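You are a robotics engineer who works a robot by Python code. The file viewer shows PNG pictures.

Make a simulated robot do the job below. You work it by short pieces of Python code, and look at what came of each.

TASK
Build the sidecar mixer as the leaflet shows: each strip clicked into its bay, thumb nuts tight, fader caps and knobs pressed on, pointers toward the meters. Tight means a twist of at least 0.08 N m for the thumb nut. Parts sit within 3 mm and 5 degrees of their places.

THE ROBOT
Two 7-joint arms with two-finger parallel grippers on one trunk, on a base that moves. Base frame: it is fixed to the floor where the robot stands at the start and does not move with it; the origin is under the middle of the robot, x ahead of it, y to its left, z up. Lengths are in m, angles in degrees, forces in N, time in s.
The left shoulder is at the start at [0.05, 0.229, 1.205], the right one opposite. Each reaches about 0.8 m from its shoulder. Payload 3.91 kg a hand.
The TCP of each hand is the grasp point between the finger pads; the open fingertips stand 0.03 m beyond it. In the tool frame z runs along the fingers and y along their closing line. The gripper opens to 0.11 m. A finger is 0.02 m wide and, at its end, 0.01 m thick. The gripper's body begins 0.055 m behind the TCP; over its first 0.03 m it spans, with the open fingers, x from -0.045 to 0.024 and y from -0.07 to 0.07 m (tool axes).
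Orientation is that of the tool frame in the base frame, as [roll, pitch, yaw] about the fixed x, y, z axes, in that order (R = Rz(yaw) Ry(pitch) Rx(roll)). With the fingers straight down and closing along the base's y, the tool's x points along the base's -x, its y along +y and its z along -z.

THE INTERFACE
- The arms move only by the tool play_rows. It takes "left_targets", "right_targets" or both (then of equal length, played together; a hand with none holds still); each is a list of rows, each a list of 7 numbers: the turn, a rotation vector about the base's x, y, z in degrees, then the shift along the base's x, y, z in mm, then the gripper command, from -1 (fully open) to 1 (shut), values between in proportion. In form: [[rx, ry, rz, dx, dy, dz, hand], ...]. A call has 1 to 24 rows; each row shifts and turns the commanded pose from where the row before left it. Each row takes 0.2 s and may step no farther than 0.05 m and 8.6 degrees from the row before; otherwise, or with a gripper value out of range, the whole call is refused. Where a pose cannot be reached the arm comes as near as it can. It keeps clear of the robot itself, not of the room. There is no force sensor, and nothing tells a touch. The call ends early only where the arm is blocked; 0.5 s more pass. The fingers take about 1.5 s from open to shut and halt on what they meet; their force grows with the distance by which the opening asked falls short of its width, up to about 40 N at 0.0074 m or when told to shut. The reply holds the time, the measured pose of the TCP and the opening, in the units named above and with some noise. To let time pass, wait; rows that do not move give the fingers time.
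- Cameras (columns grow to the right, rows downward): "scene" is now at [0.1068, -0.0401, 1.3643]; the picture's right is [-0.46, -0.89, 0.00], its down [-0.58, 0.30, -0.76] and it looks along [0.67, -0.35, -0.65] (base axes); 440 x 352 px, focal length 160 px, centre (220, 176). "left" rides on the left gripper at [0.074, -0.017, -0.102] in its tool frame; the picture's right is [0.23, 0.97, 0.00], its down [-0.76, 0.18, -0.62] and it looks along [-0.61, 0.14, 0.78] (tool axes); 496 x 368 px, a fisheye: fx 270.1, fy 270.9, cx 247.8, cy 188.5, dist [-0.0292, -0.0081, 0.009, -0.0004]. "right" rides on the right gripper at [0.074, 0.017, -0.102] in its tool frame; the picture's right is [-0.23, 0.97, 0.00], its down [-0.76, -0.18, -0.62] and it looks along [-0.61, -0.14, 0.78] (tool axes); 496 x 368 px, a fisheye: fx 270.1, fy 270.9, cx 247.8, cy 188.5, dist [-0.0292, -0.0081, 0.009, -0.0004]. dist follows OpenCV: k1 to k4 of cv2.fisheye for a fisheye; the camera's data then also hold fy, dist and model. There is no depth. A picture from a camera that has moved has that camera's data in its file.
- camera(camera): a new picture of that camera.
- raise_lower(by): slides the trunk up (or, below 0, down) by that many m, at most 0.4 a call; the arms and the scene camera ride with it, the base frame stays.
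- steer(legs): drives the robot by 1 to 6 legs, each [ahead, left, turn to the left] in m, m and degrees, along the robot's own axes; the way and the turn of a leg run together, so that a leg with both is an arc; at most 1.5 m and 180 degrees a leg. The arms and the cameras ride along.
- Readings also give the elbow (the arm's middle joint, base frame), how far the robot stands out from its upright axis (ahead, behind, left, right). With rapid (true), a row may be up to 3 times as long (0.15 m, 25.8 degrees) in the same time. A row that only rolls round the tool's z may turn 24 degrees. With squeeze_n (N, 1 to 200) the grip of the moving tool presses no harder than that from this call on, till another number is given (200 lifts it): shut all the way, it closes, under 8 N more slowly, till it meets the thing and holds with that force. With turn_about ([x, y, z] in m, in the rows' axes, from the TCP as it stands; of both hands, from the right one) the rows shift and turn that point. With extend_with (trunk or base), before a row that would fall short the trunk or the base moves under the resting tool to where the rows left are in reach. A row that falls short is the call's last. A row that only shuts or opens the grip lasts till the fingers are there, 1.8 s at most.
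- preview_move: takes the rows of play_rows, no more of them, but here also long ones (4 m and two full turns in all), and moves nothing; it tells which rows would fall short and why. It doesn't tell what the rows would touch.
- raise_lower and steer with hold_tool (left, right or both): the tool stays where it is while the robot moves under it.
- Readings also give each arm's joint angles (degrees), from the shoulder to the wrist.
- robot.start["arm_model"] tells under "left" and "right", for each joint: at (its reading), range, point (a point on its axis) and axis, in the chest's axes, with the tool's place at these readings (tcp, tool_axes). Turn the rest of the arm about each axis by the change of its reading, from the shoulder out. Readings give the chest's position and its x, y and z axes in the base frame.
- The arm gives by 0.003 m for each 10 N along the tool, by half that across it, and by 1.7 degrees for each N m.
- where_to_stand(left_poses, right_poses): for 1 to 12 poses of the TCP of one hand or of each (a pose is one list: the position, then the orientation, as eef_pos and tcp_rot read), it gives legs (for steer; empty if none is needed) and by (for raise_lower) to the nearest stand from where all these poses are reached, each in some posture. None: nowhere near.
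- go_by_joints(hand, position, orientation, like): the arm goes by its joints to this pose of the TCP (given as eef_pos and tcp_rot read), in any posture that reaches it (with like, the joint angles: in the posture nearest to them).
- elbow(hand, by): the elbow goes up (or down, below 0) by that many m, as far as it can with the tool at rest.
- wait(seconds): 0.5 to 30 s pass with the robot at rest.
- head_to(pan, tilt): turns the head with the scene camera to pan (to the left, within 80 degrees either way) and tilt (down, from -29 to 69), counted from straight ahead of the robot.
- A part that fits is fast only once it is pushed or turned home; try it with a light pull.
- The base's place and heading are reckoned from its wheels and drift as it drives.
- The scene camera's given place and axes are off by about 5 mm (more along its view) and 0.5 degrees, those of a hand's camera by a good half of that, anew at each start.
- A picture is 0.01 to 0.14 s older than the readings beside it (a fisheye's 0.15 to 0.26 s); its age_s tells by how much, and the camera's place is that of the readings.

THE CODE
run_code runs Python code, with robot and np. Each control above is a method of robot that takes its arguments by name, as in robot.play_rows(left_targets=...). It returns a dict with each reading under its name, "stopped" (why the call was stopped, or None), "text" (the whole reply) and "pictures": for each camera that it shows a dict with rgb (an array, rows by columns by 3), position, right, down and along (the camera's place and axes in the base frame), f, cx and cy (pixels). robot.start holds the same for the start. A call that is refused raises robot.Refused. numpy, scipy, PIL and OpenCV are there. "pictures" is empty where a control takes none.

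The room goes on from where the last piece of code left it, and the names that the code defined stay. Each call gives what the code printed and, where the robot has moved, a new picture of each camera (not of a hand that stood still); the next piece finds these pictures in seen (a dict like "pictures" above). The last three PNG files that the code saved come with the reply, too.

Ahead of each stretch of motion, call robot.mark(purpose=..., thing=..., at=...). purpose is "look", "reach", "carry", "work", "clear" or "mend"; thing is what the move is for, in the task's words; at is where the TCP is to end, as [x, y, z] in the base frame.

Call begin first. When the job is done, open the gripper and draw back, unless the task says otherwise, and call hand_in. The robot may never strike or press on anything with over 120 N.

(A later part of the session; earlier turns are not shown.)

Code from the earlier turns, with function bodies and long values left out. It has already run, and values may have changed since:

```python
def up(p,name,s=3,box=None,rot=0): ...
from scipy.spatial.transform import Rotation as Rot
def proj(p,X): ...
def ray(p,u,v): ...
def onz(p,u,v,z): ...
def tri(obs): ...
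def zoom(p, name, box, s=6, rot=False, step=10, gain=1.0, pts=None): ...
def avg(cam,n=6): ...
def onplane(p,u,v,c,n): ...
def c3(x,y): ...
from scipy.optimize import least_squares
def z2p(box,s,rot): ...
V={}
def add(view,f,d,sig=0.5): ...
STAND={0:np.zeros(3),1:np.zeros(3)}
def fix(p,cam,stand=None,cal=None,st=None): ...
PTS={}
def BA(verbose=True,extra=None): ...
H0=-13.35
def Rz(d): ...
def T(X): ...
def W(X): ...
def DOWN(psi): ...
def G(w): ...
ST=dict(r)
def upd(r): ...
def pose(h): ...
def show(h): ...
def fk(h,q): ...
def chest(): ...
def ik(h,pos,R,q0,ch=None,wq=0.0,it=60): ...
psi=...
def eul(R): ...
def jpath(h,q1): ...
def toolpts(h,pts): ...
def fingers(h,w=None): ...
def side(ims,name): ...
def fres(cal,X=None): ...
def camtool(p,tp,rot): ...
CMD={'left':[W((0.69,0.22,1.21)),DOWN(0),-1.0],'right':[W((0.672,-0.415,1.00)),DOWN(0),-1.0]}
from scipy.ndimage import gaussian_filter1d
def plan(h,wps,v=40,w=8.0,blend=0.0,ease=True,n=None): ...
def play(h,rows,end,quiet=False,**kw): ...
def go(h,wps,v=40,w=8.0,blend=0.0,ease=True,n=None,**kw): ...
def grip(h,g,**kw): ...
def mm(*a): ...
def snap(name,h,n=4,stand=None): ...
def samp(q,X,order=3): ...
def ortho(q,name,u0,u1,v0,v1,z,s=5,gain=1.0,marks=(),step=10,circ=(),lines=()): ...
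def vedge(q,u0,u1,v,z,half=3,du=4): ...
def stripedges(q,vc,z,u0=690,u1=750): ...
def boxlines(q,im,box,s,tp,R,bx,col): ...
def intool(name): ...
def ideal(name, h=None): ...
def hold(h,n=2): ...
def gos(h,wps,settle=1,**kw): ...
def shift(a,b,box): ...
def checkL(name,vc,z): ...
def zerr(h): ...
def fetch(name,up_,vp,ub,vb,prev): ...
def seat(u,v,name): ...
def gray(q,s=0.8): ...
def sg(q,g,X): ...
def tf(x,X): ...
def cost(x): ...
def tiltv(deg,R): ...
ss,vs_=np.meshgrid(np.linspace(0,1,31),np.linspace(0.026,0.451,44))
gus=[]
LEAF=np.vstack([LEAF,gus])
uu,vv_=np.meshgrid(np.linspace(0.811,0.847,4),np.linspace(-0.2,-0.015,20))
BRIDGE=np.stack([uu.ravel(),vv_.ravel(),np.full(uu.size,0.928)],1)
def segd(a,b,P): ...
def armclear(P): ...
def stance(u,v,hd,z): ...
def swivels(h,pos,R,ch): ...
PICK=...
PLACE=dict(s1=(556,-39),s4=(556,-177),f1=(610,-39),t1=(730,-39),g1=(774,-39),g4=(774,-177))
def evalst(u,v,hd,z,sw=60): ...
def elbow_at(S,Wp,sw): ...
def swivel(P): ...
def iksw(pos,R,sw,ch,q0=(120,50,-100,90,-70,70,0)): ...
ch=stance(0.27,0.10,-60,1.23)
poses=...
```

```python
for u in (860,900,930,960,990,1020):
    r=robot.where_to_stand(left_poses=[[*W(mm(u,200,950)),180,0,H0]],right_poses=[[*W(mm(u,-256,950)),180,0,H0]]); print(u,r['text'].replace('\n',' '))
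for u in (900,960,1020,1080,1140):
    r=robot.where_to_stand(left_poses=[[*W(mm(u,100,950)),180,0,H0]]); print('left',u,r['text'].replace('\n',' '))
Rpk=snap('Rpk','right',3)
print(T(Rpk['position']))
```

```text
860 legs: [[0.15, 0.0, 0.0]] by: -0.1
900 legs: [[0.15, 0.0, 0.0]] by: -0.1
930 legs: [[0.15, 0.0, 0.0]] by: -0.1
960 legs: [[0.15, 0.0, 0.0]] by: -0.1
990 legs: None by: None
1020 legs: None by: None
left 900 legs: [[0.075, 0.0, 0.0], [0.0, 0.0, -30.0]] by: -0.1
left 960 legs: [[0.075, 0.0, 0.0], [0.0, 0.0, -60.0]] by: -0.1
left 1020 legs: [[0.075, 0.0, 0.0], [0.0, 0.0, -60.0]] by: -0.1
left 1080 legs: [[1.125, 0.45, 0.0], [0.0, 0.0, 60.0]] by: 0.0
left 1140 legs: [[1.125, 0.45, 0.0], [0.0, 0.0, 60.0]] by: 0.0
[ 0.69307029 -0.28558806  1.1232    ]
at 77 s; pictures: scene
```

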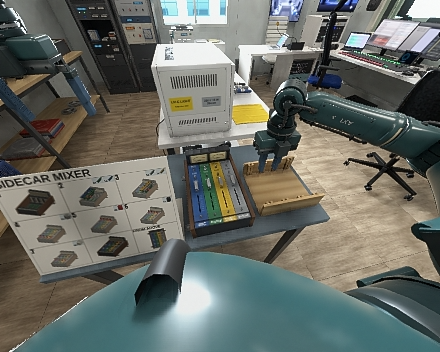

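```python
def shq(S,E,Wp,hd,h):
    Rm=Rz(-hd); a=Rm.apply(E-S); b=Rm.apply(Wp-E)
    if h=='right': a[1]*=-1; b[1]*=-1
    a/=np.linalg.norm(a); b/=np.linalg.norm(b)
    q2=np.arcsin(a[1]); q1=np.arctan2(a[0],-a[2]); q1=q1+2*np.pi if q1<-1.5 else q1
    e=np.cross(a,b); q4=np.degrees(np.arctan2(np.linalg.norm(e),a@b)); e/=np.linalg.norm(e)
    e0=np.array([np.sin(q2)*np.sin(q1),-np.cos(q2),-np.sin(q2)*np.cos(q1)])
    q3=np.degrees(np.arctan2(np.cross(e0,e)@(-a),e0@e))
    return np.degrees(q1),np.degrees(q2),q3,q4,np.degrees(np.arccos(-b[2]))
def seg2(a,b,P,ra,rb):
    d=b-a; t=np.clip((P-a)@d/(d@d),0,1); return (np.linalg.norm(P-(a+t[:,None]*d),axis=1)-(ra+t*(rb-ra))).min()
OBST=np.vstack([LEAF,BRIDGE])
def rng(h,st,tp):
    u,v,hd,z=st; sgn=1 if h=='left' else -1
    S=np.array([u,v,z])+Rz(hd).apply([0.05,0.229*sgn,0]); Wp=np.array(tp)/1e3+[0,0,0.19]; L=np.linalg.norm(Wp-S)
    if L>0.606: return 'far %.0f'%(L*1e3)
    ok=[]
    for sw in range(-20,86,5):
        E=elbow_at(S,Wp,sw if h=='left' else 180-sw); q=shq(S,E,Wp,hd,h)
        cl=min(seg2(S,E,OBST,.05,.048),seg2(E,Wp,OBST,.045,.036))
        if q[0]<165 and q[1]>-20 and q[2]>-144 and q[3]<141 and q[4]<111 and cl>0.008: ok.append((sw,cl))
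    return 'L%.0f sw%d..%d cl%.0f'%(L*1e3,ok[0][0],ok[-1][0],max(c for s,c in ok)*1e3) if ok else 'none L%.0f'%(L*1e3)
PICK['r4?']=(920,-50); PLACE['s3']=(556,-131)
for st in [(0.34,-0.03,0,1.205),(0.34,-0.03,0,1.27),(0.32,-0.02,-12,1.23),(0.29,0.02,-30,1.23),(0.27,0.08,-50,1.23)]:
    print(st)
    print('  L pick',{k:rng('left',st,(*PICK[k],826)) for k in ['n1','n2','n3','r2','c1','c2','k1','c3','r1','n4','r3','r4?']})
    print('  L place',{k:rng('left',st,(*PLACE[k],904)) for k in PLACE})
    print('  R',{k:rng('right',st,(*PICK[k],826)) for k in ['n4','r3','r4?','r1']},{k:rng('right',st,(*PLACE[k],904)) for k in ['s1','s3','s4','g4']})
```

```text
(0.34, -0.03, 0, 1.205)
  L pick {'n1': 'L448 sw80..85 cl32', 'n2': 'L424 sw35..85 cl47', 'n3': 'L392 sw40..40 cl10', 'r2': 'L421 sw15..45 cl44', 'c1': 'L518 sw30..85 cl72', 'c2': 'L474 sw25..85 cl75', 'k1': 'L598 sw10..50 cl47', 'c3': 'L558 sw10..50 cl82', 'r1': 'L555 sw5..50 cl87', 'n4': 'far 639', 'r3': 'far 672', 'r4?': 'far 615'}
  L place {'s1': 'L311 sw-5..55 cl81', 's4': 'L426 sw-5..0 cl28', 'f1': 'L343 sw0..60 cl48', 't1': 'L430 sw-5..60 cl62', 'g1': 'L465 sw-10..55 cl88', 'g4': 'L549 sw-10..15 cl65', 's3': 'L386 sw-5..25 cl78'}
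  R {'n4': 'L580 sw-20..50 cl76', 'r3': 'L578 sw-20..50 cl82', 'r4?': 'L600 sw-20..45 cl76', 'r1': 'far 646'} {'s1': 'L297 sw-20..55 cl85', 's3': 'L237 sw-20..50 cl151', 's4': 'L216 sw-20..40 cl191', 'g4': 'L408 sw-20..45 cl134'}
(0.34, -0.03, 0, 1.27)
  L pick {'n1': 'none L479', 'n2': 'L457 sw30..45 cl29', 'n3': 'L427 sw35..40 cl14', 'r2': 'L454 sw10..45 cl47', 'c1': 'L545 sw20..50 cl48', 'c2': 'L504 sw15..45 cl51', 'k1': 'far 621', 'c3': 'L583 sw-10..50 cl85', 'r1': 'L580 sw-10..50 cl88', 'n4': 'far 661', 'r3': 'far 693', 'r4?': 'far 638'}
  L place {'s1': 'L339 sw-15..45 cl76', 's4': 'L447 sw-15..-5 cl41', 'f1': 'L369 sw-15..55 cl48', 't1': 'L451 sw-15..50 cl62', 'g1': 'L485 sw-20..50 cl91', 'g4': 'L566 sw-20..-10 cl44', 's3': 'L409 sw-15..20 cl82'}
  R {'n4': 'L604 sw-20..45 cl76', 'r3': 'L603 sw-20..50 cl81', 'r4?': 'far 624', 'r1': 'far 668'} {'s1': 'L327 sw-20..50 cl85', 's3': 'L274 sw-20..35 cl151', 's4': 'L255 sw-20..30 cl191', 'g4': 'L430 sw-20..45 cl134'}
(0.32, -0.02, -12, 1.23)
  L pick {'n1': 'L441 sw75..85 cl38', 'n2': 'L415 sw30..85 cl55', 'n3': 'L383 sw35..85 cl35', 'r2': 'L410 sw10..40 cl50', 'c1': 'L508 sw25..85 cl84', 'c2': 'L463 sw20..85 cl85', 'k1': 'L582 sw0..55 cl85', 'c3': 'L543 sw0..50 cl107', 'r1': 'L539 sw0..50 cl111', 'n4': 'far 622', 'r3': 'far 656', 'r4?': 'L599 sw-10..50 cl61'}
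  L place {'s1': 'L303 sw-5..60 cl83', 's4': 'L419 sw-10..30 cl113', 'f1': 'L332 sw0..55 cl47', 't1': 'L413 sw-10..50 cl63', 'g1': 'L448 sw-15..50 cl93', 'g4': 'L533 sw-20..55 cl129', 's3': 'L379 sw-5..45 cl119'}
  R {'n4': 'far 650', 'r3': 'far 650', 'r4?': 'far 668', 'r1': 'far 707'} {'s1': 'L346 sw-20..50 cl85', 's3': 'L298 sw-20..55 cl151', 's4': 'L282 sw-20..45 cl191', 'g4': 'L479 sw-20..50 cl134'}
(0.29, 0.02, -30, 1.23)
  L pick {'n1': 'L419 sw55..85 cl43', 'n2': 'L389 sw25..85 cl61', 'n3': 'L357 sw30..85 cl40', 'r2': 'L384 sw5..85 cl64', 'c1': 'L484 sw20..85 cl95', 'c2': 'L437 sw20..85 cl94', 'k1': 'L554 sw0..50 cl104', 'c3': 'L514 sw0..85 cl143', 'r1': 'L511 sw-5..45 cl111', 'n4': 'L597 sw-20..50 cl68', 'r3': 'far 632', 'r4?': 'L573 sw-15..50 cl78'}
  L place {'s1': 'L290 sw-5..50 cl77', 's4': 'L409 sw-10..60 cl166', 'f1': 'L314 sw0..45 cl44', 't1': 'L390 sw-15..45 cl65', 'g1': 'L423 sw-15..45 cl97', 'g4': 'L512 sw-20..50 cl134', 's3': 'L368 sw-5..60 cl139'}
  R {'n4': 'far 736', 'r3': 'far 741', 'r4?': 'far 749', 'r1': 'far 772'} {'s1': 'L399 sw-20..40 cl85', 's3': 'L371 sw-20..60 cl151', 's4': 'L365 sw-20..55 cl191', 'g4': 'L572 sw-20..50 cl134'}
(0.27, 0.08, -50, 1.23)
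  L pick {'n1': 'none L400', 'n2': 'L367 sw25..85 cl65', 'n3': 'L334 sw25..85 cl44', 'r2': 'L359 sw5..85 cl70', 'c1': 'L463 sw20..85 cl103', 'c2': 'L415 sw15..85 cl101', 'k1': 'L528 sw0..85 cl135', 'c3': 'L487 sw0..85 cl146', 'r1': 'L484 sw-10..85 cl111', 'n4': 'L572 sw-20..50 cl77', 'r3': 'far 607', 'r4?': 'L546 sw-20..50 cl78'}
  L place {'s1': 'L277 sw-5..40 cl69', 's4': 'L398 sw-15..50 cl157', 'f1': 'L297 sw5..35 cl39', 't1': 'L366 sw-20..85 cl67', 'g1': 'L398 sw-20..85 cl101', 'g4': 'L490 sw-20..45 cl134', 's3': 'L356 sw-10..50 cl131'}
  R {'n4': 'far 819', 'r3': 'far 830', 'r4?': 'far 824', 'r1': 'far 826'} {'s1': 'L455 sw-20..15 cl85', 's3': 'L451 sw-20..50 cl151', 's4': 'L456 sw-20..60 cl191', 'g4': 'far 665'}
at 77 s; pictures: none, as the robot has not moved
```

```python
def detail(st,tp,sw):
    u,v,hd,z=st; S=np.array([u,v,z])+Rz(hd).apply([0.05,0.229,0]); Wp=np.array(tp)/1e3+[0,0,0.19]
    E=elbow_at(S,Wp,sw); return np.round(shq(S,E,Wp,hd,'left')).astype(int).tolist(),round(min(seg2(S,E,OBST,.05,.048),seg2(E,Wp,OBST,.045,.036))*1e3)
for st in [(0.27,0.14,-30,1.23),(0.27,0.18,-30,1.23),(0.27,0.18,-45,1.23),(0.27,0.22,-45,1.23),(0.27,0.22,-45,1.28),(0.27,0.26,-60,1.25)]:
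    print(st,{k:rng('left',st,(*PICK[k],826)) for k in ['n1','n2','n3']},{k:rng('left',st,(*PLACE[k],904)) for k in ['s1','s3','s4']})
    print('     ',[detail(st,(*PICK[k],826),35) for k in ['n1','n2','n3']],[detail(st,(*PLACE[k],904),35) for k in ['s1','s3']])
for st in [(0.27,0.04,-55,1.205),(0.27,0.0,-45,1.205),(0.285,0.02,-45,1.205),(0.27,0.06,-60,1.205)]:
    print(st,{k:rng('left',st,(*PICK[k],826)) for k in ['r2','c1','c2','k1','k2','r1','n4','r3','r4?']},{k:rng('left',st,(*PLACE[k],904)) for k in ['s4','f1','t1','g4']})
    print('     ',[detail(st,(*PICK[k],826),35) for k in ['c1','c2','k2','r2']],[detail(st,(*PLACE[k],904),25) for k in ['s4','f1']])
print('leg',T(onz(fix(*V['S0']),146,297,0)))
```

```text
(0.27, 0.14, -30, 1.23) {'n1': 'L394 sw30..85 cl49', 'n2': 'L396 sw15..85 cl60', 'n3': 'L382 sw10..85 cl37'} {'s1': 'L399 sw-5..60 cl83', 's3': 'L482 sw-10..50 cl113', 's4': 'L525 sw-15..30 cl96'}
      [([92, 81, -138, 100, 44], 16), ([90, 63, -137, 99, 44], 45), ([91, 53, -138, 103, 44], 34)] [([100, -2, -128, 99, 51], 66), ([96, -14, -126, 76, 56], 92)]
(0.27, 0.18, -30, 1.23) {'n1': 'L388 sw20..85 cl51', 'n2': 'L401 sw10..85 cl60', 'n3': 'L393 sw5..40 cl38'} {'s1': 'L435 sw-10..60 cl82', 's3': 'L519 sw-15..35 cl89', 's4': 'none L562'}
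      [([91, 75, -138, 101, 44], 25), ([90, 56, -136, 98, 44], 51), ([90, 45, -137, 100, 44], 37)] [([99, -7, -127, 89, 53], 66), ([94, -20, -126, 64, 59], 89)]
(0.27, 0.18, -45, 1.23) {'n1': 'L363 sw25..85 cl55', 'n2': 'L363 sw10..85 cl68', 'n3': 'L350 sw5..85 cl43'} {'s1': 'L382 sw-5..50 cl76', 's3': 'L467 sw-10..55 cl119', 's4': 'L510 sw-10..55 cl135'}
      [([268, 78, 43, 107, 44], 21), ([92, 81, -141, 107, 44], 54), ([91, 69, -140, 110, 44], 42)] [([101, 9, -131, 103, 50], 63), ([97, -2, -128, 80, 55], 93)]
(0.27, 0.22, -45, 1.23) {'n1': 'L356 sw15..85 cl57', 'n2': 'L368 sw0..85 cl68', 'n3': 'L361 sw-5..85 cl45'} {'s1': 'L418 sw-5..55 cl78', 's3': 'L504 sw-10..55 cl113', 's4': 'L548 sw-15..50 cl117'}
      [([266, 85, 45, 109, 44], 31), ([91, 73, -139, 106, 44], 61), ([91, 61, -139, 107, 44], 45)] [([99, 4, -129, 94, 52], 63), ([95, -7, -127, 69, 57], 87)]
(0.27, 0.22, -45, 1.28) {'n1': 'L389 sw15..85 cl59', 'n2': 'L399 sw0..85 cl69', 'n3': 'L393 sw-5..40 cl45'} {'s1': 'L437 sw-15..50 cl78', 's3': 'L520 sw-20..50 cl113', 's4': 'L563 sw-20..45 cl120'}
      [([-20, 82, -33, 101, 41], 35), ([70, 70, -123, 98, 41], 62), ([77, 58, -131, 100, 41], 45)] [([93, 2, -132, 89, 48], 67), ([88, -9, -130, 63, 54], 96)]
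(0.27, 0.26, -60, 1.25) {'n1': 'L352 sw15..85 cl61', 'n2': 'L358 sw0..85 cl72', 'n3': 'L351 sw-5..85 cl49'} {'s1': 'L407 sw-10..45 cl72', 's3': 'L492 sw-15..50 cl112', 's4': 'L535 sw-20..50 cl124'}
      [([-83, 66, 31, 110, 43], 34), ([-16, 87, -36, 108, 43], 66), ([77, 77, -129, 110, 43], 49)] [([98, 17, -133, 97, 49], 64), ([93, 6, -129, 73, 54], 93)]
(0.27, 0.04, -55, 1.205) {'r2': 'L333 sw10..85 cl69', 'c1': 'L477 sw25..25 cl12', 'c2': 'L418 sw25..25 cl16', 'k1': 'L525 sw5..85 cl119', 'k2': 'L465 sw15..25 cl35', 'r1': 'L457 sw0..85 cl111', 'n4': 'L527 sw-10..45 cl77', 'r3': 'L560 sw-15..50 cl83', 'r4?': 'L506 sw-10..85 cl78'} {'s4': 'L334 sw-15..50 cl159', 'f1': 'L237 sw5..25 cl30', 't1': 'L317 sw-10..85 cl67', 'g4': 'L435 sw-20..85 cl134'}
      [([269, 55, 50, 77, 50], 30), ([264, 58, 52, 94, 47], 36), ([267, 64, 51, 81, 49], 56), ([242, 82, 70, 114, 46], 53)] [([99, 26, -124, 114, 59], 117), ([105, 56, -138, 134, 59], 30)]
(0.27, 0.0, -45, 1.205) {'r2': 'L348 sw15..85 cl66', 'c1': 'L493 sw25..85 cl89', 'c2': 'L435 sw25..85 cl91', 'k1': 'L543 sw5..85 cl114', 'k2': 'L482 sw15..85 cl118', 'r1': 'L474 sw0..85 cl111', 'n4': 'L541 sw-10..50 cl77', 'r3': 'L573 sw-10..50 cl80', 'r4?': 'L521 sw-5..45 cl78'} {'s4': 'L335 sw-10..50 cl163', 'f1': 'L245 sw5..30 cl33', 't1': 'L330 sw-10..85 cl67', 'g4': 'L446 sw-15..45 cl134'}
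      [([271, 68, 49, 73, 51], 27), ([262, 71, 55, 89, 48], 32), ([268, 77, 50, 76, 51], 51), ([143, 85, 170, 110, 46], 47)] [([99, 20, -123, 113, 59], 116), ([103, 51, -135, 133, 59], 29)]
(0.285, 0.02, -45, 1.205) {'r2': 'L336 sw10..85 cl69', 'c1': 'L470 sw25..85 cl96', 'c2': 'L414 sw25..85 cl96', 'k1': 'L524 sw5..85 cl119', 'k2': 'L462 sw15..85 cl126', 'r1': 'L462 sw0..85 cl111', 'n4': 'L538 sw-10..50 cl77', 'r3': 'L571 sw-15..50 cl81', 'r4?': 'L516 sw-10..45 cl78'} {'s4': 'L350 sw-15..55 cl166', 'f1': 'L251 sw5..35 cl38', 't1': 'L329 sw-10..85 cl67', 'g4': 'L450 sw-20..45 cl134'}
      [([268, 67, 51, 79, 50], 32), ([261, 70, 56, 95, 47], 38), ([264, 76, 54, 82, 49], 59), ([122, 83, -169, 113, 46], 56)] [([98, 15, -122, 110, 59], 117), ([102, 44, -133, 132, 59], 30)]
(0.27, 0.06, -60, 1.205) {'r2': 'L327 sw10..85 cl70', 'c1': 'L471 sw25..25 cl13', 'c2': 'none L412', 'k1': 'L518 sw5..85 cl120', 'k2': 'L460 sw15..25 cl36', 'r1': 'L450 sw0..85 cl111', 'n4': 'L522 sw-10..85 cl77', 'r3': 'L554 sw-15..50 cl83', 'r4?': 'L501 sw-10..85 cl78'} {'s4': 'L334 sw-15..45 cl150', 'f1': 'L234 sw5..85 cl49', 't1': 'L312 sw-10..85 cl67', 'g4': 'L431 sw-20..85 cl134'}
      [([269, 49, 50, 79, 50], 31), ([265, 53, 51, 95, 47], 37), ([267, 58, 51, 82, 49], 58), ([253, 77, 59, 115, 46], 55)] [([99, 30, -125, 114, 59], 116), ([106, 60, -140, 135, 59], 30)]
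leg [0.52570428 0.39974261 0.        ]
at 77 s; pictures: none, as the robot has not moved
```

```python
def base_T():
    x,y,hd=ST['robot x, y, heading']; return T([x,y,0])[:2],hd-H0
def drive(u,v,hd):
    b,h0=base_T(); d=Rz(-h0).apply([u-b[0],v-b[1],0])[:2]; th=np.radians(hd-h0)
    Vm=np.eye(2) if abs(th)<1e-6 else np.array([[np.sin(th)/th,-(1-np.cos(th))/th],[(1-np.cos(th))/th,np.sin(th)/th]])
    a=np.linalg.solve(Vm,d); c0,A0=chest()
    r=upd(robot.steer(legs=[[float(a[0]),float(a[1]),float(hd-h0)]])); c1,A1=chest()
    for h in CMD:
        p,R=pose(h); CMD[h]=[p,R,CMD[h][2]]
    print('base',base_T(),'chest',T(c1),r['stopped']); show('left'); show('right'); return r
robot.mark(purpose='clear',thing='idle right hand',at=W(mm(520,-390,1030)).tolist())
go('right',[(mm(520,-390,1030),DOWN(-15),None)],v=40)
robot.mark(purpose='reach',thing='thumb nuts behind the leaflet',at=W(mm(821,104,1210)).tolist())
drive(0.264,0.19,-35)
upd(robot.head_to(pan=8,tilt=52))
STAND[2]=np.zeros(3)
L20=snap('L20','left',5,stand=2); S20=avg('scene',4); V['S20']=(S20,'scene',2)
zoom(fix(L20,'left'),'a.png',(0,0,496,280),3,step=20,gain=1.3,pts=[PTS[k] for k in ['n1','n2','n3','r2','k4','sT2','sT3','sT4','lab2','lab3','lab4']])
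zoom(S20,'b.png',(0,0,440,352),3,step=20)
```

```text
right cmd [ 520. -390. 1030.] err [-3.5  0.8  1.6] rot err [-0.1 -0.2 -0.1] cam err None open 0.0344 t 78.9 q [72, 88, -68, 127, -88, 93, 54]
base (array([0.26608349, 0.19058852]), -36.85) chest [0.26381268 0.18933019 1.2054    ] None
left T [ 814.4   83.6 1210. ] rot [179.9  -0.3 -37.2] open 0.11 q [116.3, 41.0, -94.9, 80.0, -72.4, 105.3, 40.2] elb [ 731.  360. 1315.] t 81.8 stop None
right T [ 309.1 -298.8 1031.1] rot [-179.9   -0.1  -52.1] open 0.0344 q [72.1, 87.4, -68.5, 126.6, -88.5, 93.3, 54.4] elb [  10. -291. 1206.] t 81.8 stop None
at 83 s; pictures: scene, right, left, a.png, b.png
```

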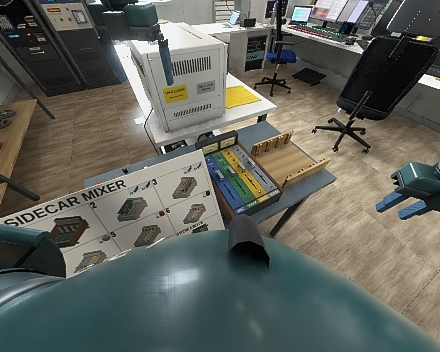

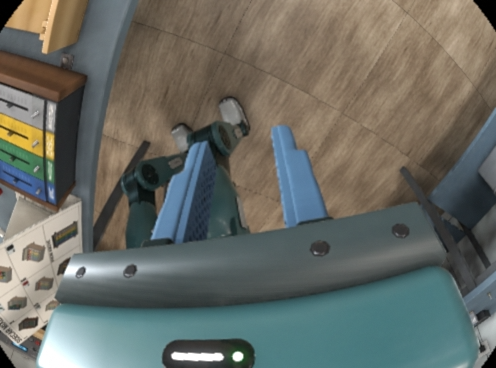

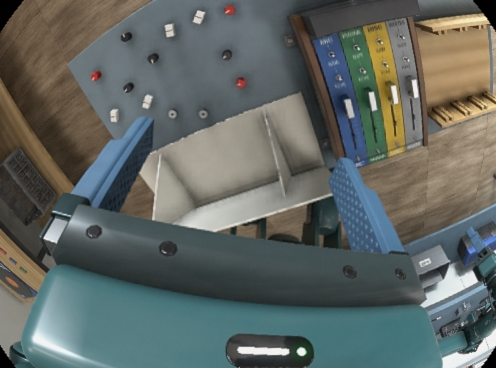

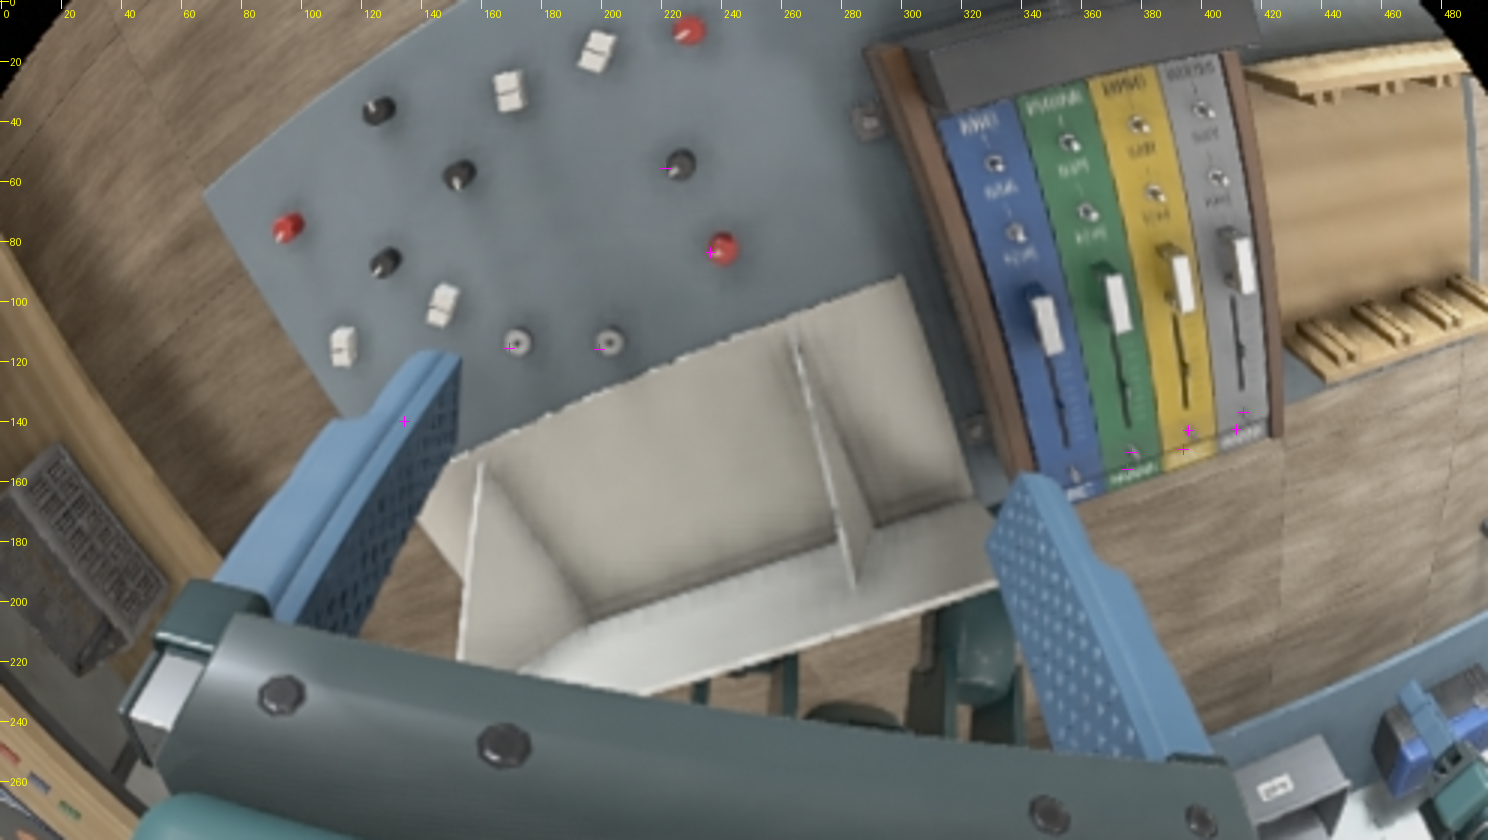

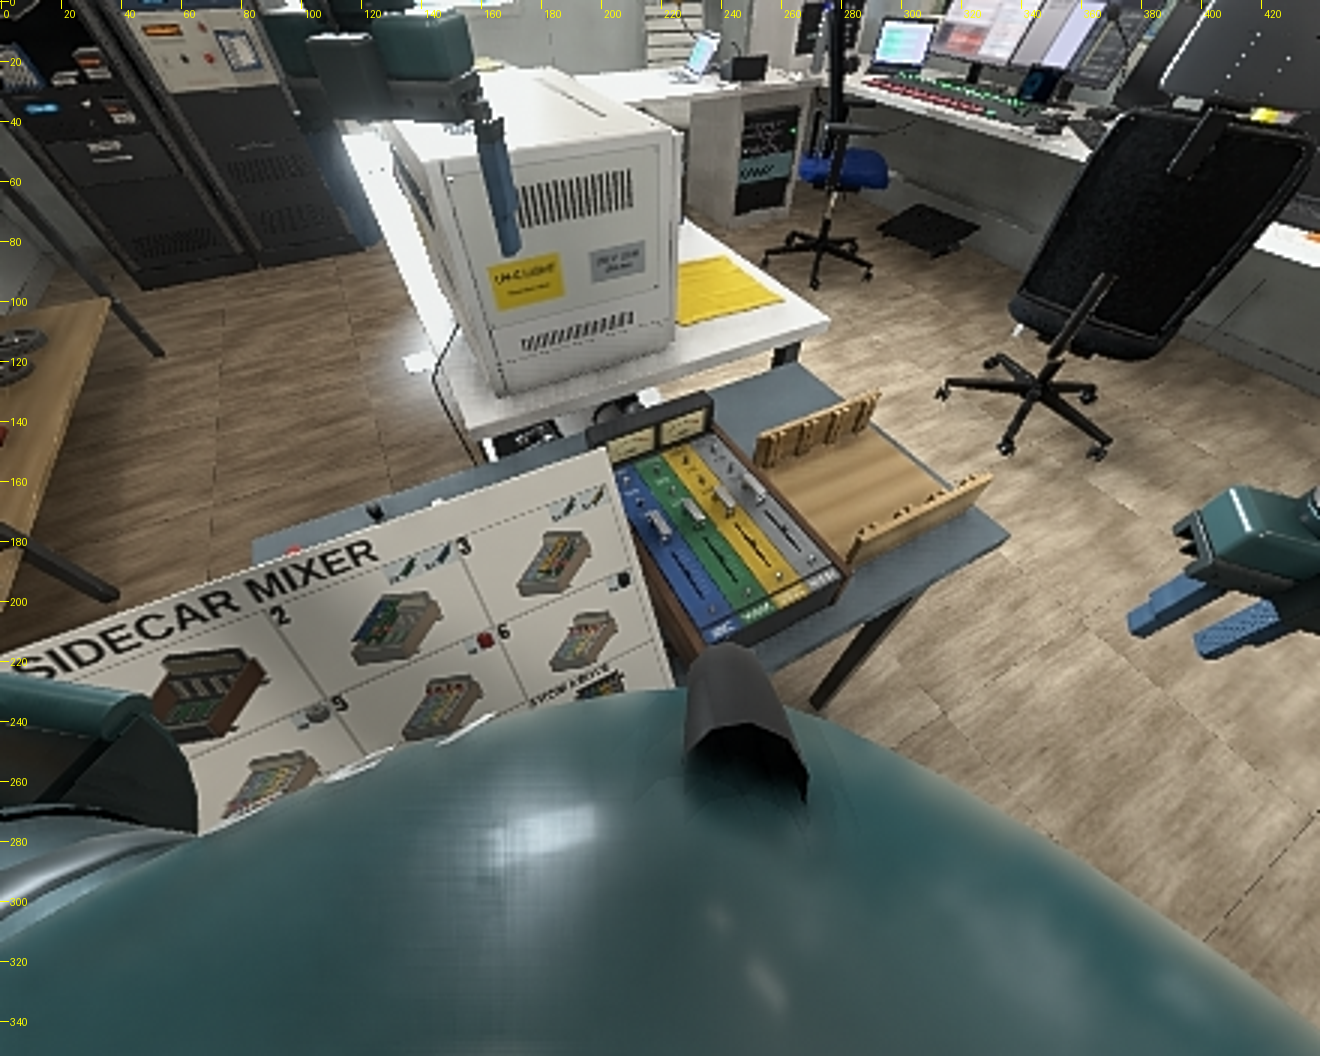

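```python
BAY=[-38.9,-84.9,-130.9,-176.9]
def mixmarks(): return [(u,v) for v in BAY for u in (556.2,574.2,647,730,774)]
def mixlines(): return [((544.5,v+23),(805,v+23)) for v in BAY+[-222.9]]+[((805,-16),(805,-200)),((544.5,-16),(544.5,-200))]
side([ortho(fix(*V['Rpk']),None,520,830,-215,0,872,3,gain=1.3,marks=mixmarks(),step=20),ortho(fix(L20,'left'),None,520,830,-215,0,872,3,gain=1.3,marks=mixmarks(),step=20)],'a.png')
ortho(fix(L20,'left'),'b.png',680,1000,0,470,808,3,gain=1.2,step=20,marks=list(PICK.values()))
```

```text
at 83 s; pictures: a.png, b.png
```

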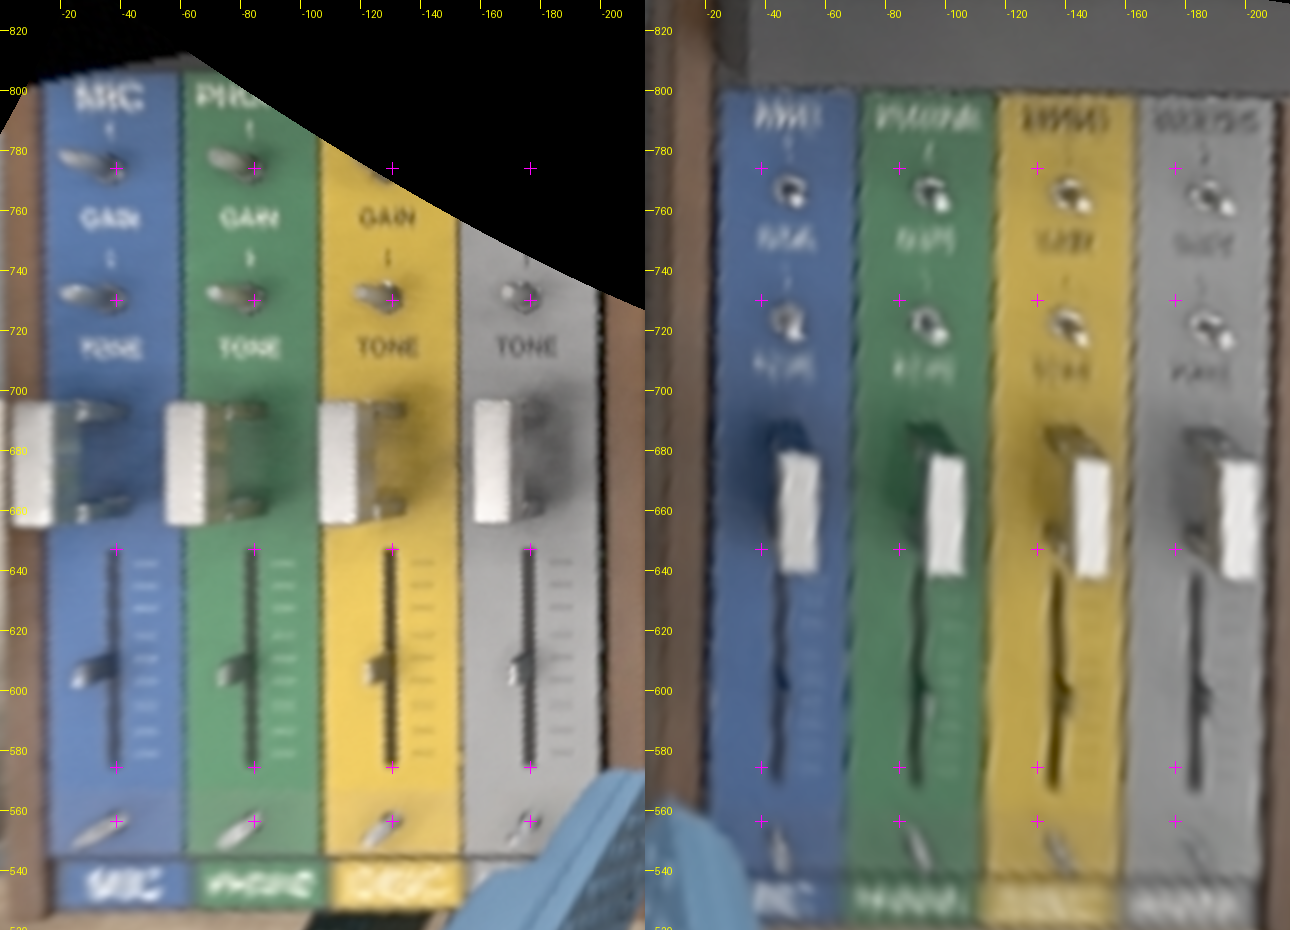

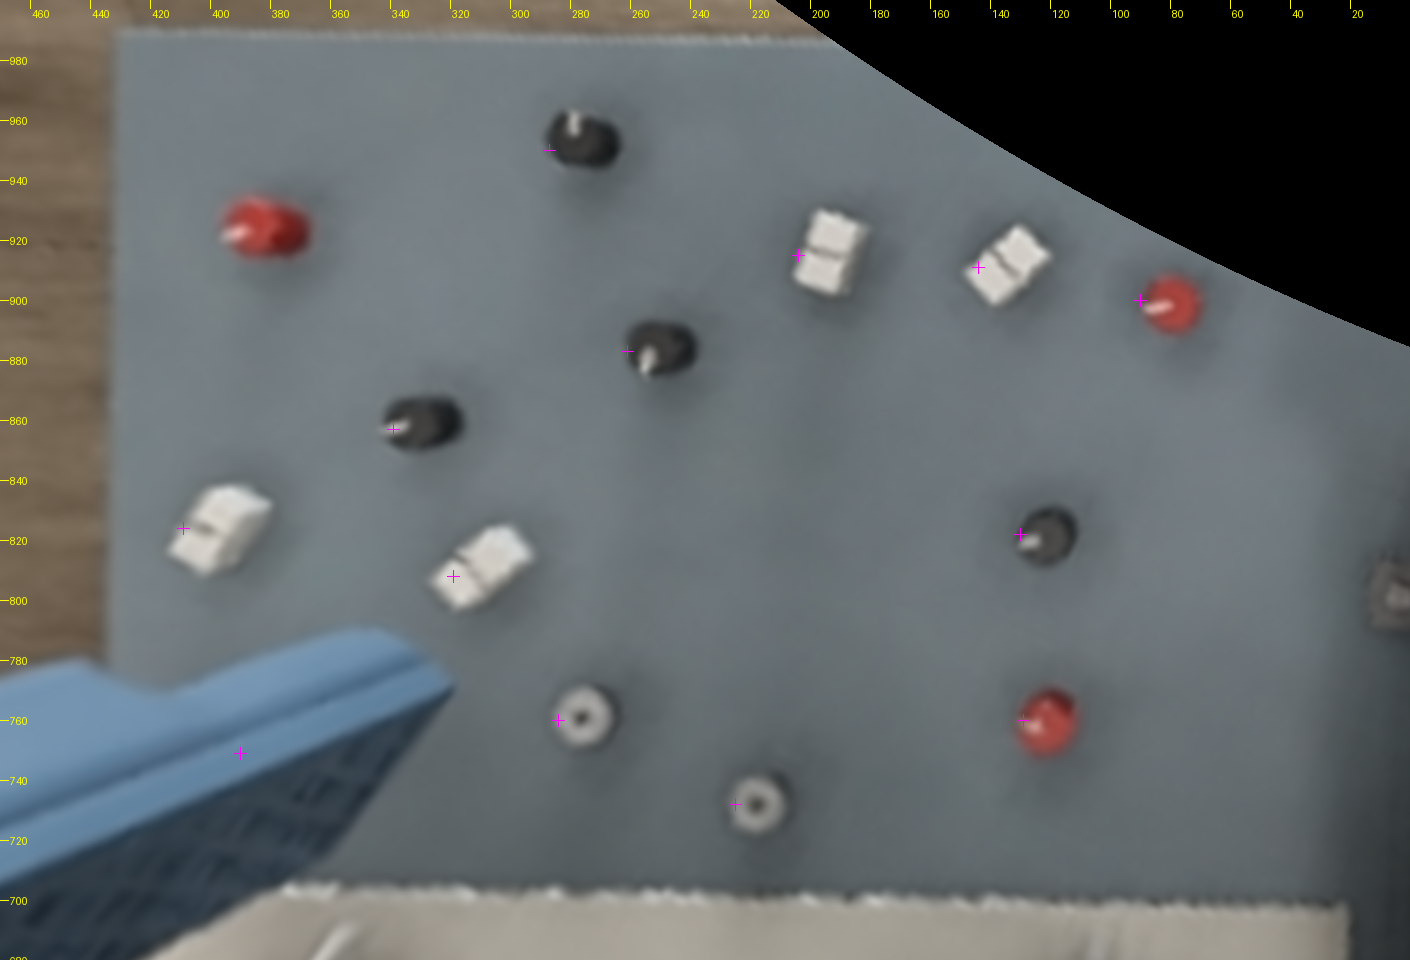

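```python
OFF=np.zeros(3)
def T(X): return Rz(-H0).apply(np.asarray(X,float)-OFF)
def W(X): return Rz(H0).apply(np.asarray(X,float))+OFF
def Tv(X): return Rz(-H0).apply(np.asarray(X,float))
def Wv(X): return Rz(H0).apply(np.asarray(X,float))
def register(model,obs):
    global H0,OFF
    a=np.array(model,float)/1e3; b=np.array([W([u/1e3,v/1e3,0])[:2] for u,v in obs]); ca,cb=a.mean(0),b.mean(0)
    Hm=(a-ca).T@(b-cb); th=np.degrees(np.arctan2(Hm[0,1]-Hm[1,0],Hm[0,0]+Hm[1,1]))
    H0=float(th); OFF=np.r_[cb,0]-Rz(H0).apply(np.r_[ca,0])
    print('H0',H0,'OFF',OFF,'res',np.array([(T([*x,0])[:2]-y)*1e3 for x,y in zip(b,a)]).round(1).tolist())
register([(774,-38.9),(774,-176.9),(574.2,-38.9),(574.2,-176.9),(759.8,284.1),(731.6,225.1)],[(767.3,-47.7),(765,-187.3),(569.3,-44.3),(566.3,-183.3),(761,276),(731.7,217.7)])
def play(h,rows,end,quiet=False,**kw):
    for i in range(0,len(rows),24):
        r=upd(robot.play_rows(**{h+'_targets':rows[i:i+24]},**kw))
        if r['stopped']:
            print('STOPPED',r['stopped']); p,R=pose(h); CMD[h]=[p,R,end[2]]; show(h); raise RuntimeError('stopped')
    CMD[h]=list(end); p,R=pose(h)
    e=Tv(p-end[0])*1e3; er=Tv(np.degrees((R*end[1].inv()).as_rotvec()))
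    if not quiet: print(h,'cmd',(T(end[0])*1e3).round(1),'psi %.1f'%psi(end[1]),'err',e.round(1),'rot',er.round(1),'open',ST[h+'_opening'],'t',ST['time'],'q',np.round(ST[h+'_joint angles']).astype(int).tolist(),('sw %.0f cl %.0f'%nowclear()) if h=='left' else '')
    return r
def psi(R): x=Tv(R.apply([1.,0,0])); return np.degrees(np.arctan2(x[1],x[0]))
def base_T():
    x,y,hd=ST['robot x, y, heading']; return T([x,y,0])[:2],hd-H0
import itertools
from scipy.spatial import cKDTree
ss,vs_=np.meshgrid(np.linspace(0,1,76),np.linspace(0.025,0.452,107))
LEAF=np.vstack([np.stack([0.510+ss.ravel()*0.146,vs_.ravel(),0.797+ss.ravel()*0.267],1),gus])
uu,vv_,zz=np.meshgrid(np.linspace(0.811,0.847,10),np.linspace(-0.2,-0.015,47),np.linspace(0.88,0.93,6)); BRIDGE=np.stack([uu.ravel(),vv_.ravel(),zz.ravel()],1)
OBST=np.vstack([LEAF,BRIDGE])
def boxd(X,lo,hi): return np.linalg.norm(np.maximum(np.maximum(np.array(lo)-X,X-np.array(hi)),0),axis=1).min()
def clear(q,ch=None,parts=False):
    c,A=ch or chest(); p,M,P,Ax=fk('left',q); P=T(P@A.T+c); tp=T(A@p+c); Mt=Rz(-H0).as_matrix()@A@M
    X=(OBST-tp)@Mt
    d=dict(upper=seg2(P[1],P[3],OBST,.05,.048),fore=seg2(P[3],P[5],OBST,.045,.036),wrist=seg2(P[5],tp-0.1*Mt[:,2],OBST,.042,.04),
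      body=min(boxd(X,(-.024,-.056,-.1),(.024,.056,-.053)),boxd(X,(-.045,-.018,-.1),(0,.018,-.053))),cam=boxd(X,(.055,-.04,-.135),(.104,.006,-.088)),fing=boxd(X,(-.011,-.034,-.055),(.011,.034,.03)))
    k=min(d,key=d.get); return (d[k]*1e3,k,swivel(P))
def nowclear():
    a=clear(ST['left_joint angles']); return a[2],a[0]
def simrows(rows,q=None,verbose=True,state=None):
    q=np.array(q if q is not None else ST['left_joint angles'],float); p,R=state or CMD['left'][:2]; out=[]
    for r in rows:
        p=p+np.array(r[3:6])/1e3; R=Rot.from_rotvec(np.radians(r[:3]))*R; q,e,P=ik('left',p,R,q); out.append((*clear(q),e,q.copy()))
    i=int(np.argmin([o[0] for o in out]))
    if verbose: print('sim %d rows: min clear %.0f (%s) at row %d; end sw %.0f q %s; max ik err %.4f'%(len(rows),out[i][0],out[i][1],i,out[-1][2],out[-1][4].round().astype(int).tolist(),max(o[3] for o in out)))
    return out
print(base_T())
PICK.pop('r4?'); PICK['r4']=(921,396)
qn,P=iksw(W(mm(760,284,1000)),DOWN(90),38,chest(),q0=(110,55,-135,105,-70,50,150)); print(qn.round(),clear(qn))
q0=np.array(ST['left_joint angles']); print([ (round(clear(q0+s*(qn-q0))[0]),T(chest()[1]@fk('left',q0+s*(qn-q0))[0]+chest()[0]).round(2).tolist()) for s in np.linspace(0,1,6)])
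o=simrows([[0,0,0,0,0,-25,0]]*7,qn,state=(W(mm(760,284,1000)),DOWN(90)))
```

```text
H0 -14.50275062722775 OFF [-0.00307321  0.00719838  0.        ] res [[-1.1, 0.4], [-0.6, -1.2], [0.7, -0.1], [0.5, -1.2], [0.3, 1.0], [0.4, 1.1]]
(array([0.26704512, 0.18982546]), -35.697249372772255)
[ 159.   57. -180.  123.  -73.   55.  159.] (np.float64(48.00212095606348), 'body', np.float64(38.00285351089778))
[(159, [0.82, 0.09, 1.21]), (170, [0.83, 0.12, 1.18]), (168, [0.83, 0.16, 1.14]), (132, [0.83, 0.2, 1.09]), (86, [0.8, 0.25, 1.04]), (48, [0.76, 0.28, 1.0])]
sim 7 rows: min clear 48 (body) at row 0; end sw 34 q [104, 67, -147, 111, -102, 47, 172]; max ik err 0.0000
at 83 s; pictures: none, as the robot has not moved
```

```python
def ikq3(pos,R,q3,q0=(100,55,-135,105,-80,50,100),ch=None):
    c,A=ch or chest()
    def f(q):
        p,M,P,Ax=fk('left',q); return np.r_[A@p+c-pos,0.3*Rot.from_matrix(R.as_matrix()@(A@M).T).as_rotvec(),0.003*(q[2]-q3)]
    s=least_squares(f,q0); return s.x
for k in ('n2','n3','n1'):
  for z in (980,880,826):
    print(k,z,*['%s sw%.0f cl%.0f %s |'%(q.round().astype(int),clear(q)[2],*clear(q)[:2]) for q in [ikq3(W(mm(*PICK[k],z)),DOWN(60),q3) for q3 in (-142,-125)]])
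for v in BAY[:3]:
    print(v,*['%s sw%.0f cl%.0f %s |'%(q.round().astype(int),clear(q)[2],*clear(q)[:2]) for q in [ikq3(W(mm(556,v,905)),DOWN(0),q3,q0=(100,10,-135,105,-80,50,100)) for q3 in (-142,-125,-105)]])
```

```text
n2 980 [ 132   81 -142  122  -91   78  134] sw11 cl44 body | [ 116   83 -125  122  -92   81  134] sw7 cl44 body |
n2 880 [ 111   75 -142  117 -100   60  138] sw23 cl59 fore | [  97   78 -125  117 -102   64  137] sw18 cl53 fore |
n2 826 [ 101   69 -142  111 -103   50  141] sw31 cl48 fore | [  87   73 -125  111 -106   56  139] sw23 cl40 fore |
n3 980 [ 128   66 -142  125  -87   69  147] sw21 cl16 body | [ 114   71 -125  125  -90   76  147] sw13 cl16 body |
n3 880 [ 109   61 -142  119  -99   55  152] sw28 cl34 wrist | [  96   67 -125  119 -103   63  150] sw19 cl34 wrist |
n3 826 [ 100   57 -142  113 -104   48  155] sw33 cl38 fore | [  87   63 -125  113 -108   57  152] sw22 cl34 fore |
n1 980 [ 153  120 -142  125 -108  111  111] sw-27 cl29 fore | [ 125  109 -125  125 -100   95  115] sw-9 cl33 body |
n1 880 [ 119  104 -142  120 -108   74  117] sw7 cl14 fore | [  98  100 -125  120 -105   68  119] sw14 cl23 fore |
n1 826 [ 104   93 -142  114 -108   56  122] sw23 cl10 fore | [  86   92 -125  114 -108   55  123] sw25 cl12 fore |
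-38.9 [ 119  -11 -142  102  -56   34  116] sw61 cl18 body | [ 104    3 -125  102  -81   54  127] sw33 cl18 body | [  85   12 -105  102  -98   75  127] sw7 cl18 body |
-84.9 [ 116  -16 -142   90  -47   38  107] sw62 cl56 body | [ 103   -3 -125   90  -75   55  120] sw35 cl56 body | [  85    5 -105   90  -95   75  122] sw8 cl37 fore |
-130.9 [ 112  -21 -142   77  -41   45  101] sw62 cl101 body | [ 100  -10 -125   77  -69   58  113] sw36 cl86 fore | [  85   -3 -105   77  -91   75  116] sw9 cl44 fore |
at 83 s; pictures: none, as the robot has not moved
```

```python
def joints(p,R,q):
    r=upd(robot.go_by_joints(hand='left',position=W(p).tolist(),orientation=eul(R),like=[float(x) for x in q]))
    CMD['left']=[W(p),R,CMD['left'][2]]; show('left'); print('asked',np.round(q),'sw %.0f cl %.0f'%nowclear())
    if r['stopped']: raise RuntimeError(r['stopped'])
def jsim(q1,n=12):
    q0=np.array(ST['left_joint angles']); c=[clear(q0+s*(q1-q0)) for s in np.linspace(0,1,n)]; i=int(np.argmin([x[0] for x in c])); print('joint path min clear %.0f %s at %d'%(c[i][0],c[i][1],i)); return c[i][0]
robot.mark(purpose='reach',thing='thumb nut',at=W(mm(760,284,826)).tolist())
qn=ikq3(W(mm(762,284,985)),DOWN(43),-138)
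if jsim(qn)>25:
    joints(mm(762,284,985),DOWN(43),qn)
    rows,end=plan('left',[(mm(760,284,875),None,G(0.036))],v=22); o=simrows(rows)
    if min(x[0] for x in o)>25:
        play('left',rows+[[0,0,0,0,0,0,end[2]]]*3,end)
        L21=snap('L21','left',5)
        side([zoom(L21,'/tmp/t.jpg',(170,20,330,220),5,gain=1.2),ortho(ideal('L21'),None,730,790,254,314,805,14,gain=1.2,marks=[(760,284)],step=5)],'a.png')
```

```text
joint path min clear 50 body at 11
left T [762.9 285.1 984.1] rot [-179.9    0.    42.8] open 0.11 q [123.7, 82.3, -132.0, 122.2, -90.9, 80.6, 116.9] elb [ 661.  562. 1225.] t 85.2 stop None
asked [ 129.   82. -138.  122.  -90.   79.  117.] sw 8 cl 50
sim 7 rows: min clear 50 (body) at row 0; end sw 23 q [109, 75, -140, 116, -100, 60, 121]; max ik err 0.0000
left cmd [760. 284. 875.] psi 43.0 err [ 0.8 -0.8  0.4] rot [ 0.1 -0.1  0. ] open 0.0356 t 88.0 q [99, 77, -127, 117, -102, 64, 120] sw 18 cl 53
at 88 s; pictures: scene, left, a.png
```

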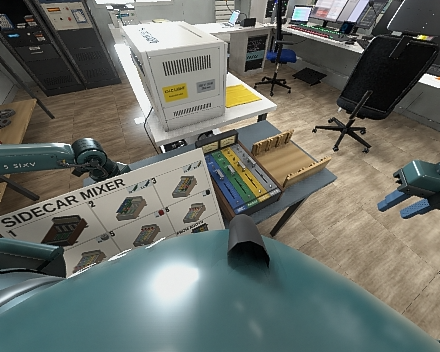

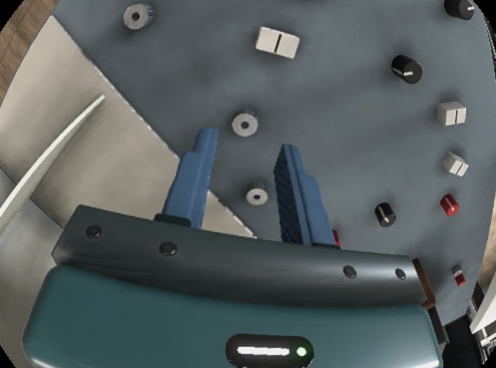

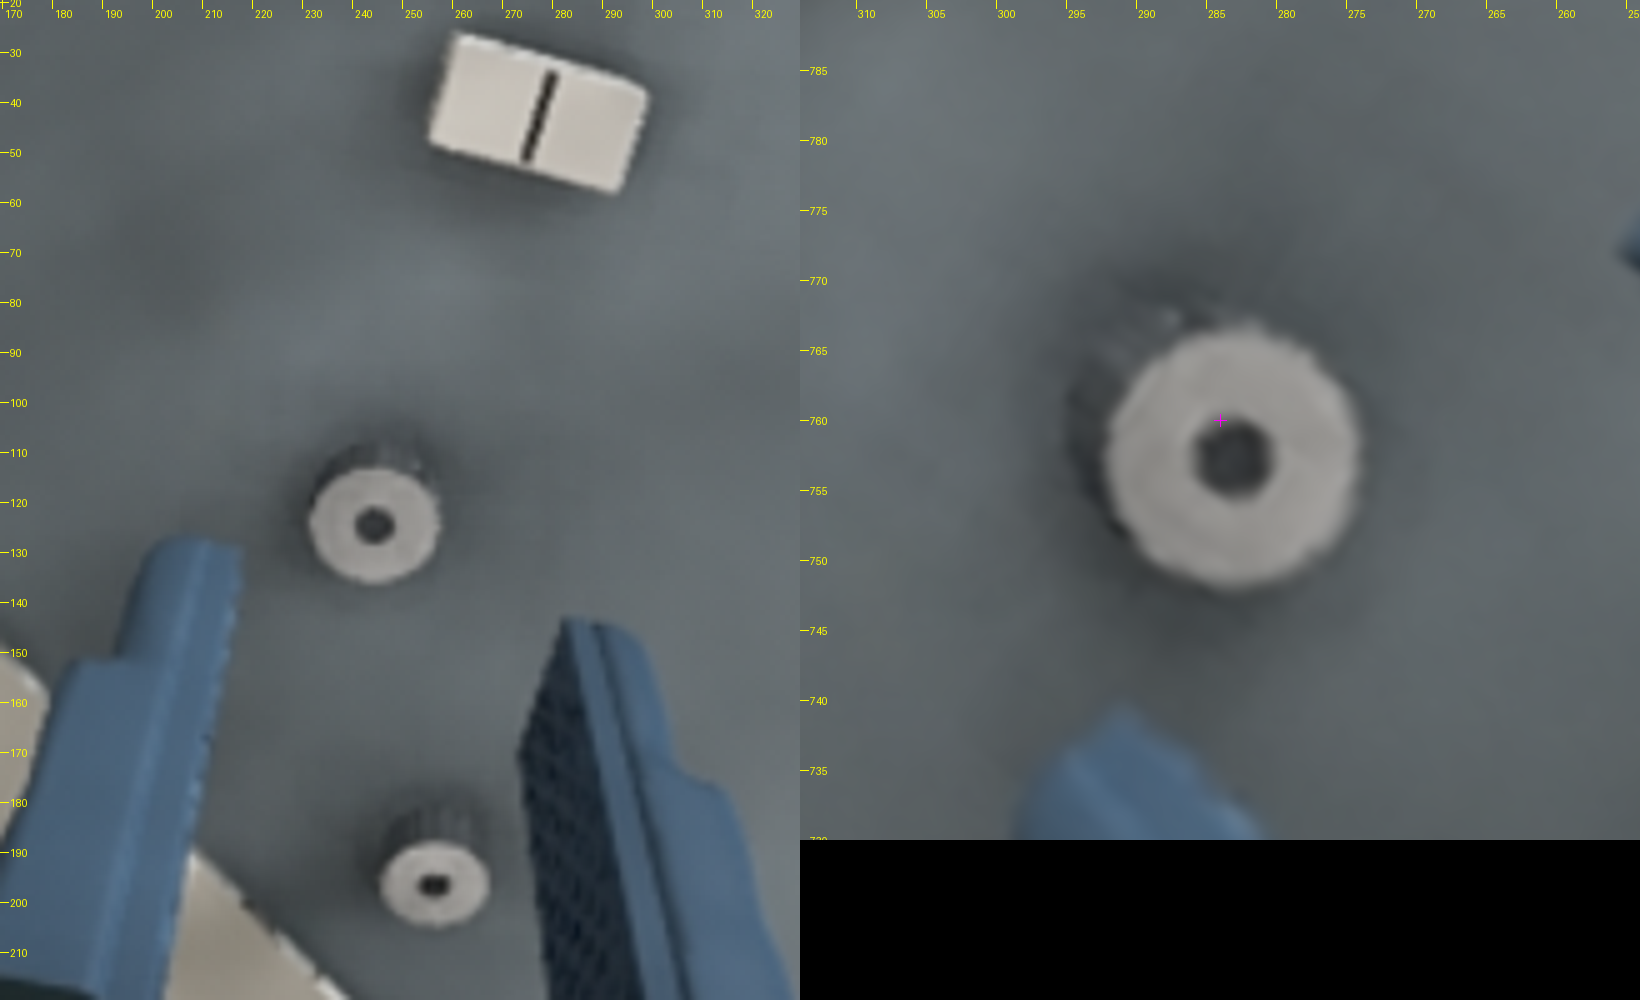

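```python
def patch(q,u,v,z,rs,ths):
    Rr,Th=np.meshgrid(rs,ths,indexing='ij'); X=np.stack([u+Rr*np.cos(Th),v+Rr*np.sin(Th),np.full_like(Rr,z)],-1)
    return samp(q,W(X.reshape(-1,3)/1e3).reshape(X.shape),order=1)
def fitcircle(q,u,v,z,r,half=2.5,sign=-1,ths=None,chan=None,it=3,fixr=False):
    """edge circle on the plane z (mm); sign -1: darker outside"""
    ths=np.radians(np.arange(0,360,6.)) if ths is None else np.radians(ths)
    for k in range(it):
        rs=np.arange(max(r-half,0.2),r+half,0.05); a=patch(q,u,v,z,rs,ths); a=a.mean(-1) if chan is None else a@np.array(chan,float)
        g=gaussian_filter1d(a,6,axis=0,order=1,mode='nearest'); g=np.abs(g) if sign==0 else sign*g
        re=rs[np.argmax(g,0)]; w=g.max(0); w=np.clip(w/np.median(w),0,1.3)
        px,py=u+re*np.cos(ths),v+re*np.sin(ths)
        s=least_squares(lambda x:w*(np.hypot(px-x[0],py-x[1])-(r if fixr else x[2])),[u,v,r],loss='cauchy',f_scale=0.15); u,v=s.x[:2]; r=r if fixr else s.x[2]; half=max(half*0.6,1.2)
    return np.array([u,v,r,np.median(np.abs(s.fun))])
q=ideal('L21')
for z in (805,808):
    c={k:fitcircle(q,*(T(onz(q,*uv,z/1e3))*1e3)[:2],z,2.9,half=1.8,sign=1) for k,uv in dict(n1=(136,16),n2=(244.2,124.3),n3=(256.5,196.3)).items()}
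    print(z,{k:v.round(2).tolist() for k,v in c.items()},'outer',fitcircle(q,*c['n2'][:2],z,9).round(2),'d13',np.linalg.norm(c['n1'][:2]-c['n3'][:2]),'d23',np.linalg.norm(c['n2'][:2]-c['n3'][:2]))
# old views, own frame
def old(name): return fix(*V[name])
X={}
for k,(a,b) in dict(n1=((163,8),None),n2=((220.3,9),None),n3=((249.2,29.2),None)).items():
    q4=old('L4'); X[k]=[fitcircle(q4,*(T(onz(q4,*a,z/1e3))*1e3)[:2],z,9,half=3)[:3] for z in (805,808)]
print('L4 d13',[np.linalg.norm(X['n1'][i][:2]-X['n3'][i][:2]) for i in (0,1)],'d23',[np.linalg.norm(X['n2'][i][:2]-X['n3'][i][:2]) for i in (0,1)],X)
zoom(L21,'a.png',(400,230,496,330),12,gain=1.3)
```

```text
805 {'n1': [746.05, 391.66, 2.86, 0.09], 'n2': [757.23, 282.98, 2.86, 0.05], 'n3': [728.35, 223.08, 2.59, 0.11]} outer [757.27 283.05   8.98   0.12] d13 169.50574793865343 d23 66.49083950608252
808 {'n1': [747.07, 390.92, 2.81, 0.09], 'n2': [758.04, 284.11, 2.81, 0.05], 'n3': [729.68, 225.24, 2.55, 0.1]} outer [758.09 284.16   8.82   0.12] d13 166.58460045344205 d23 65.34474519065918
L4 d13 [np.float64(166.1868543746576), np.float64(165.21736019922935)] d23 [np.float64(65.47092255962907), np.float64(65.10096421599073)] {'n1': [array([745.50247512, 398.47226321,   8.84928015]), array([745.61948776, 397.56700526,   8.8012849 ])], 'n2': [array([758.37987422, 292.56523772,   8.80813061]), array([758.40816457, 292.30163799,   8.75958376])], 'n3': [array([731.47361351, 232.87859905,   8.87187999]), array([731.68491432, 232.93832072,   8.81857358])]}
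at 88 s; pictures: a.png
```

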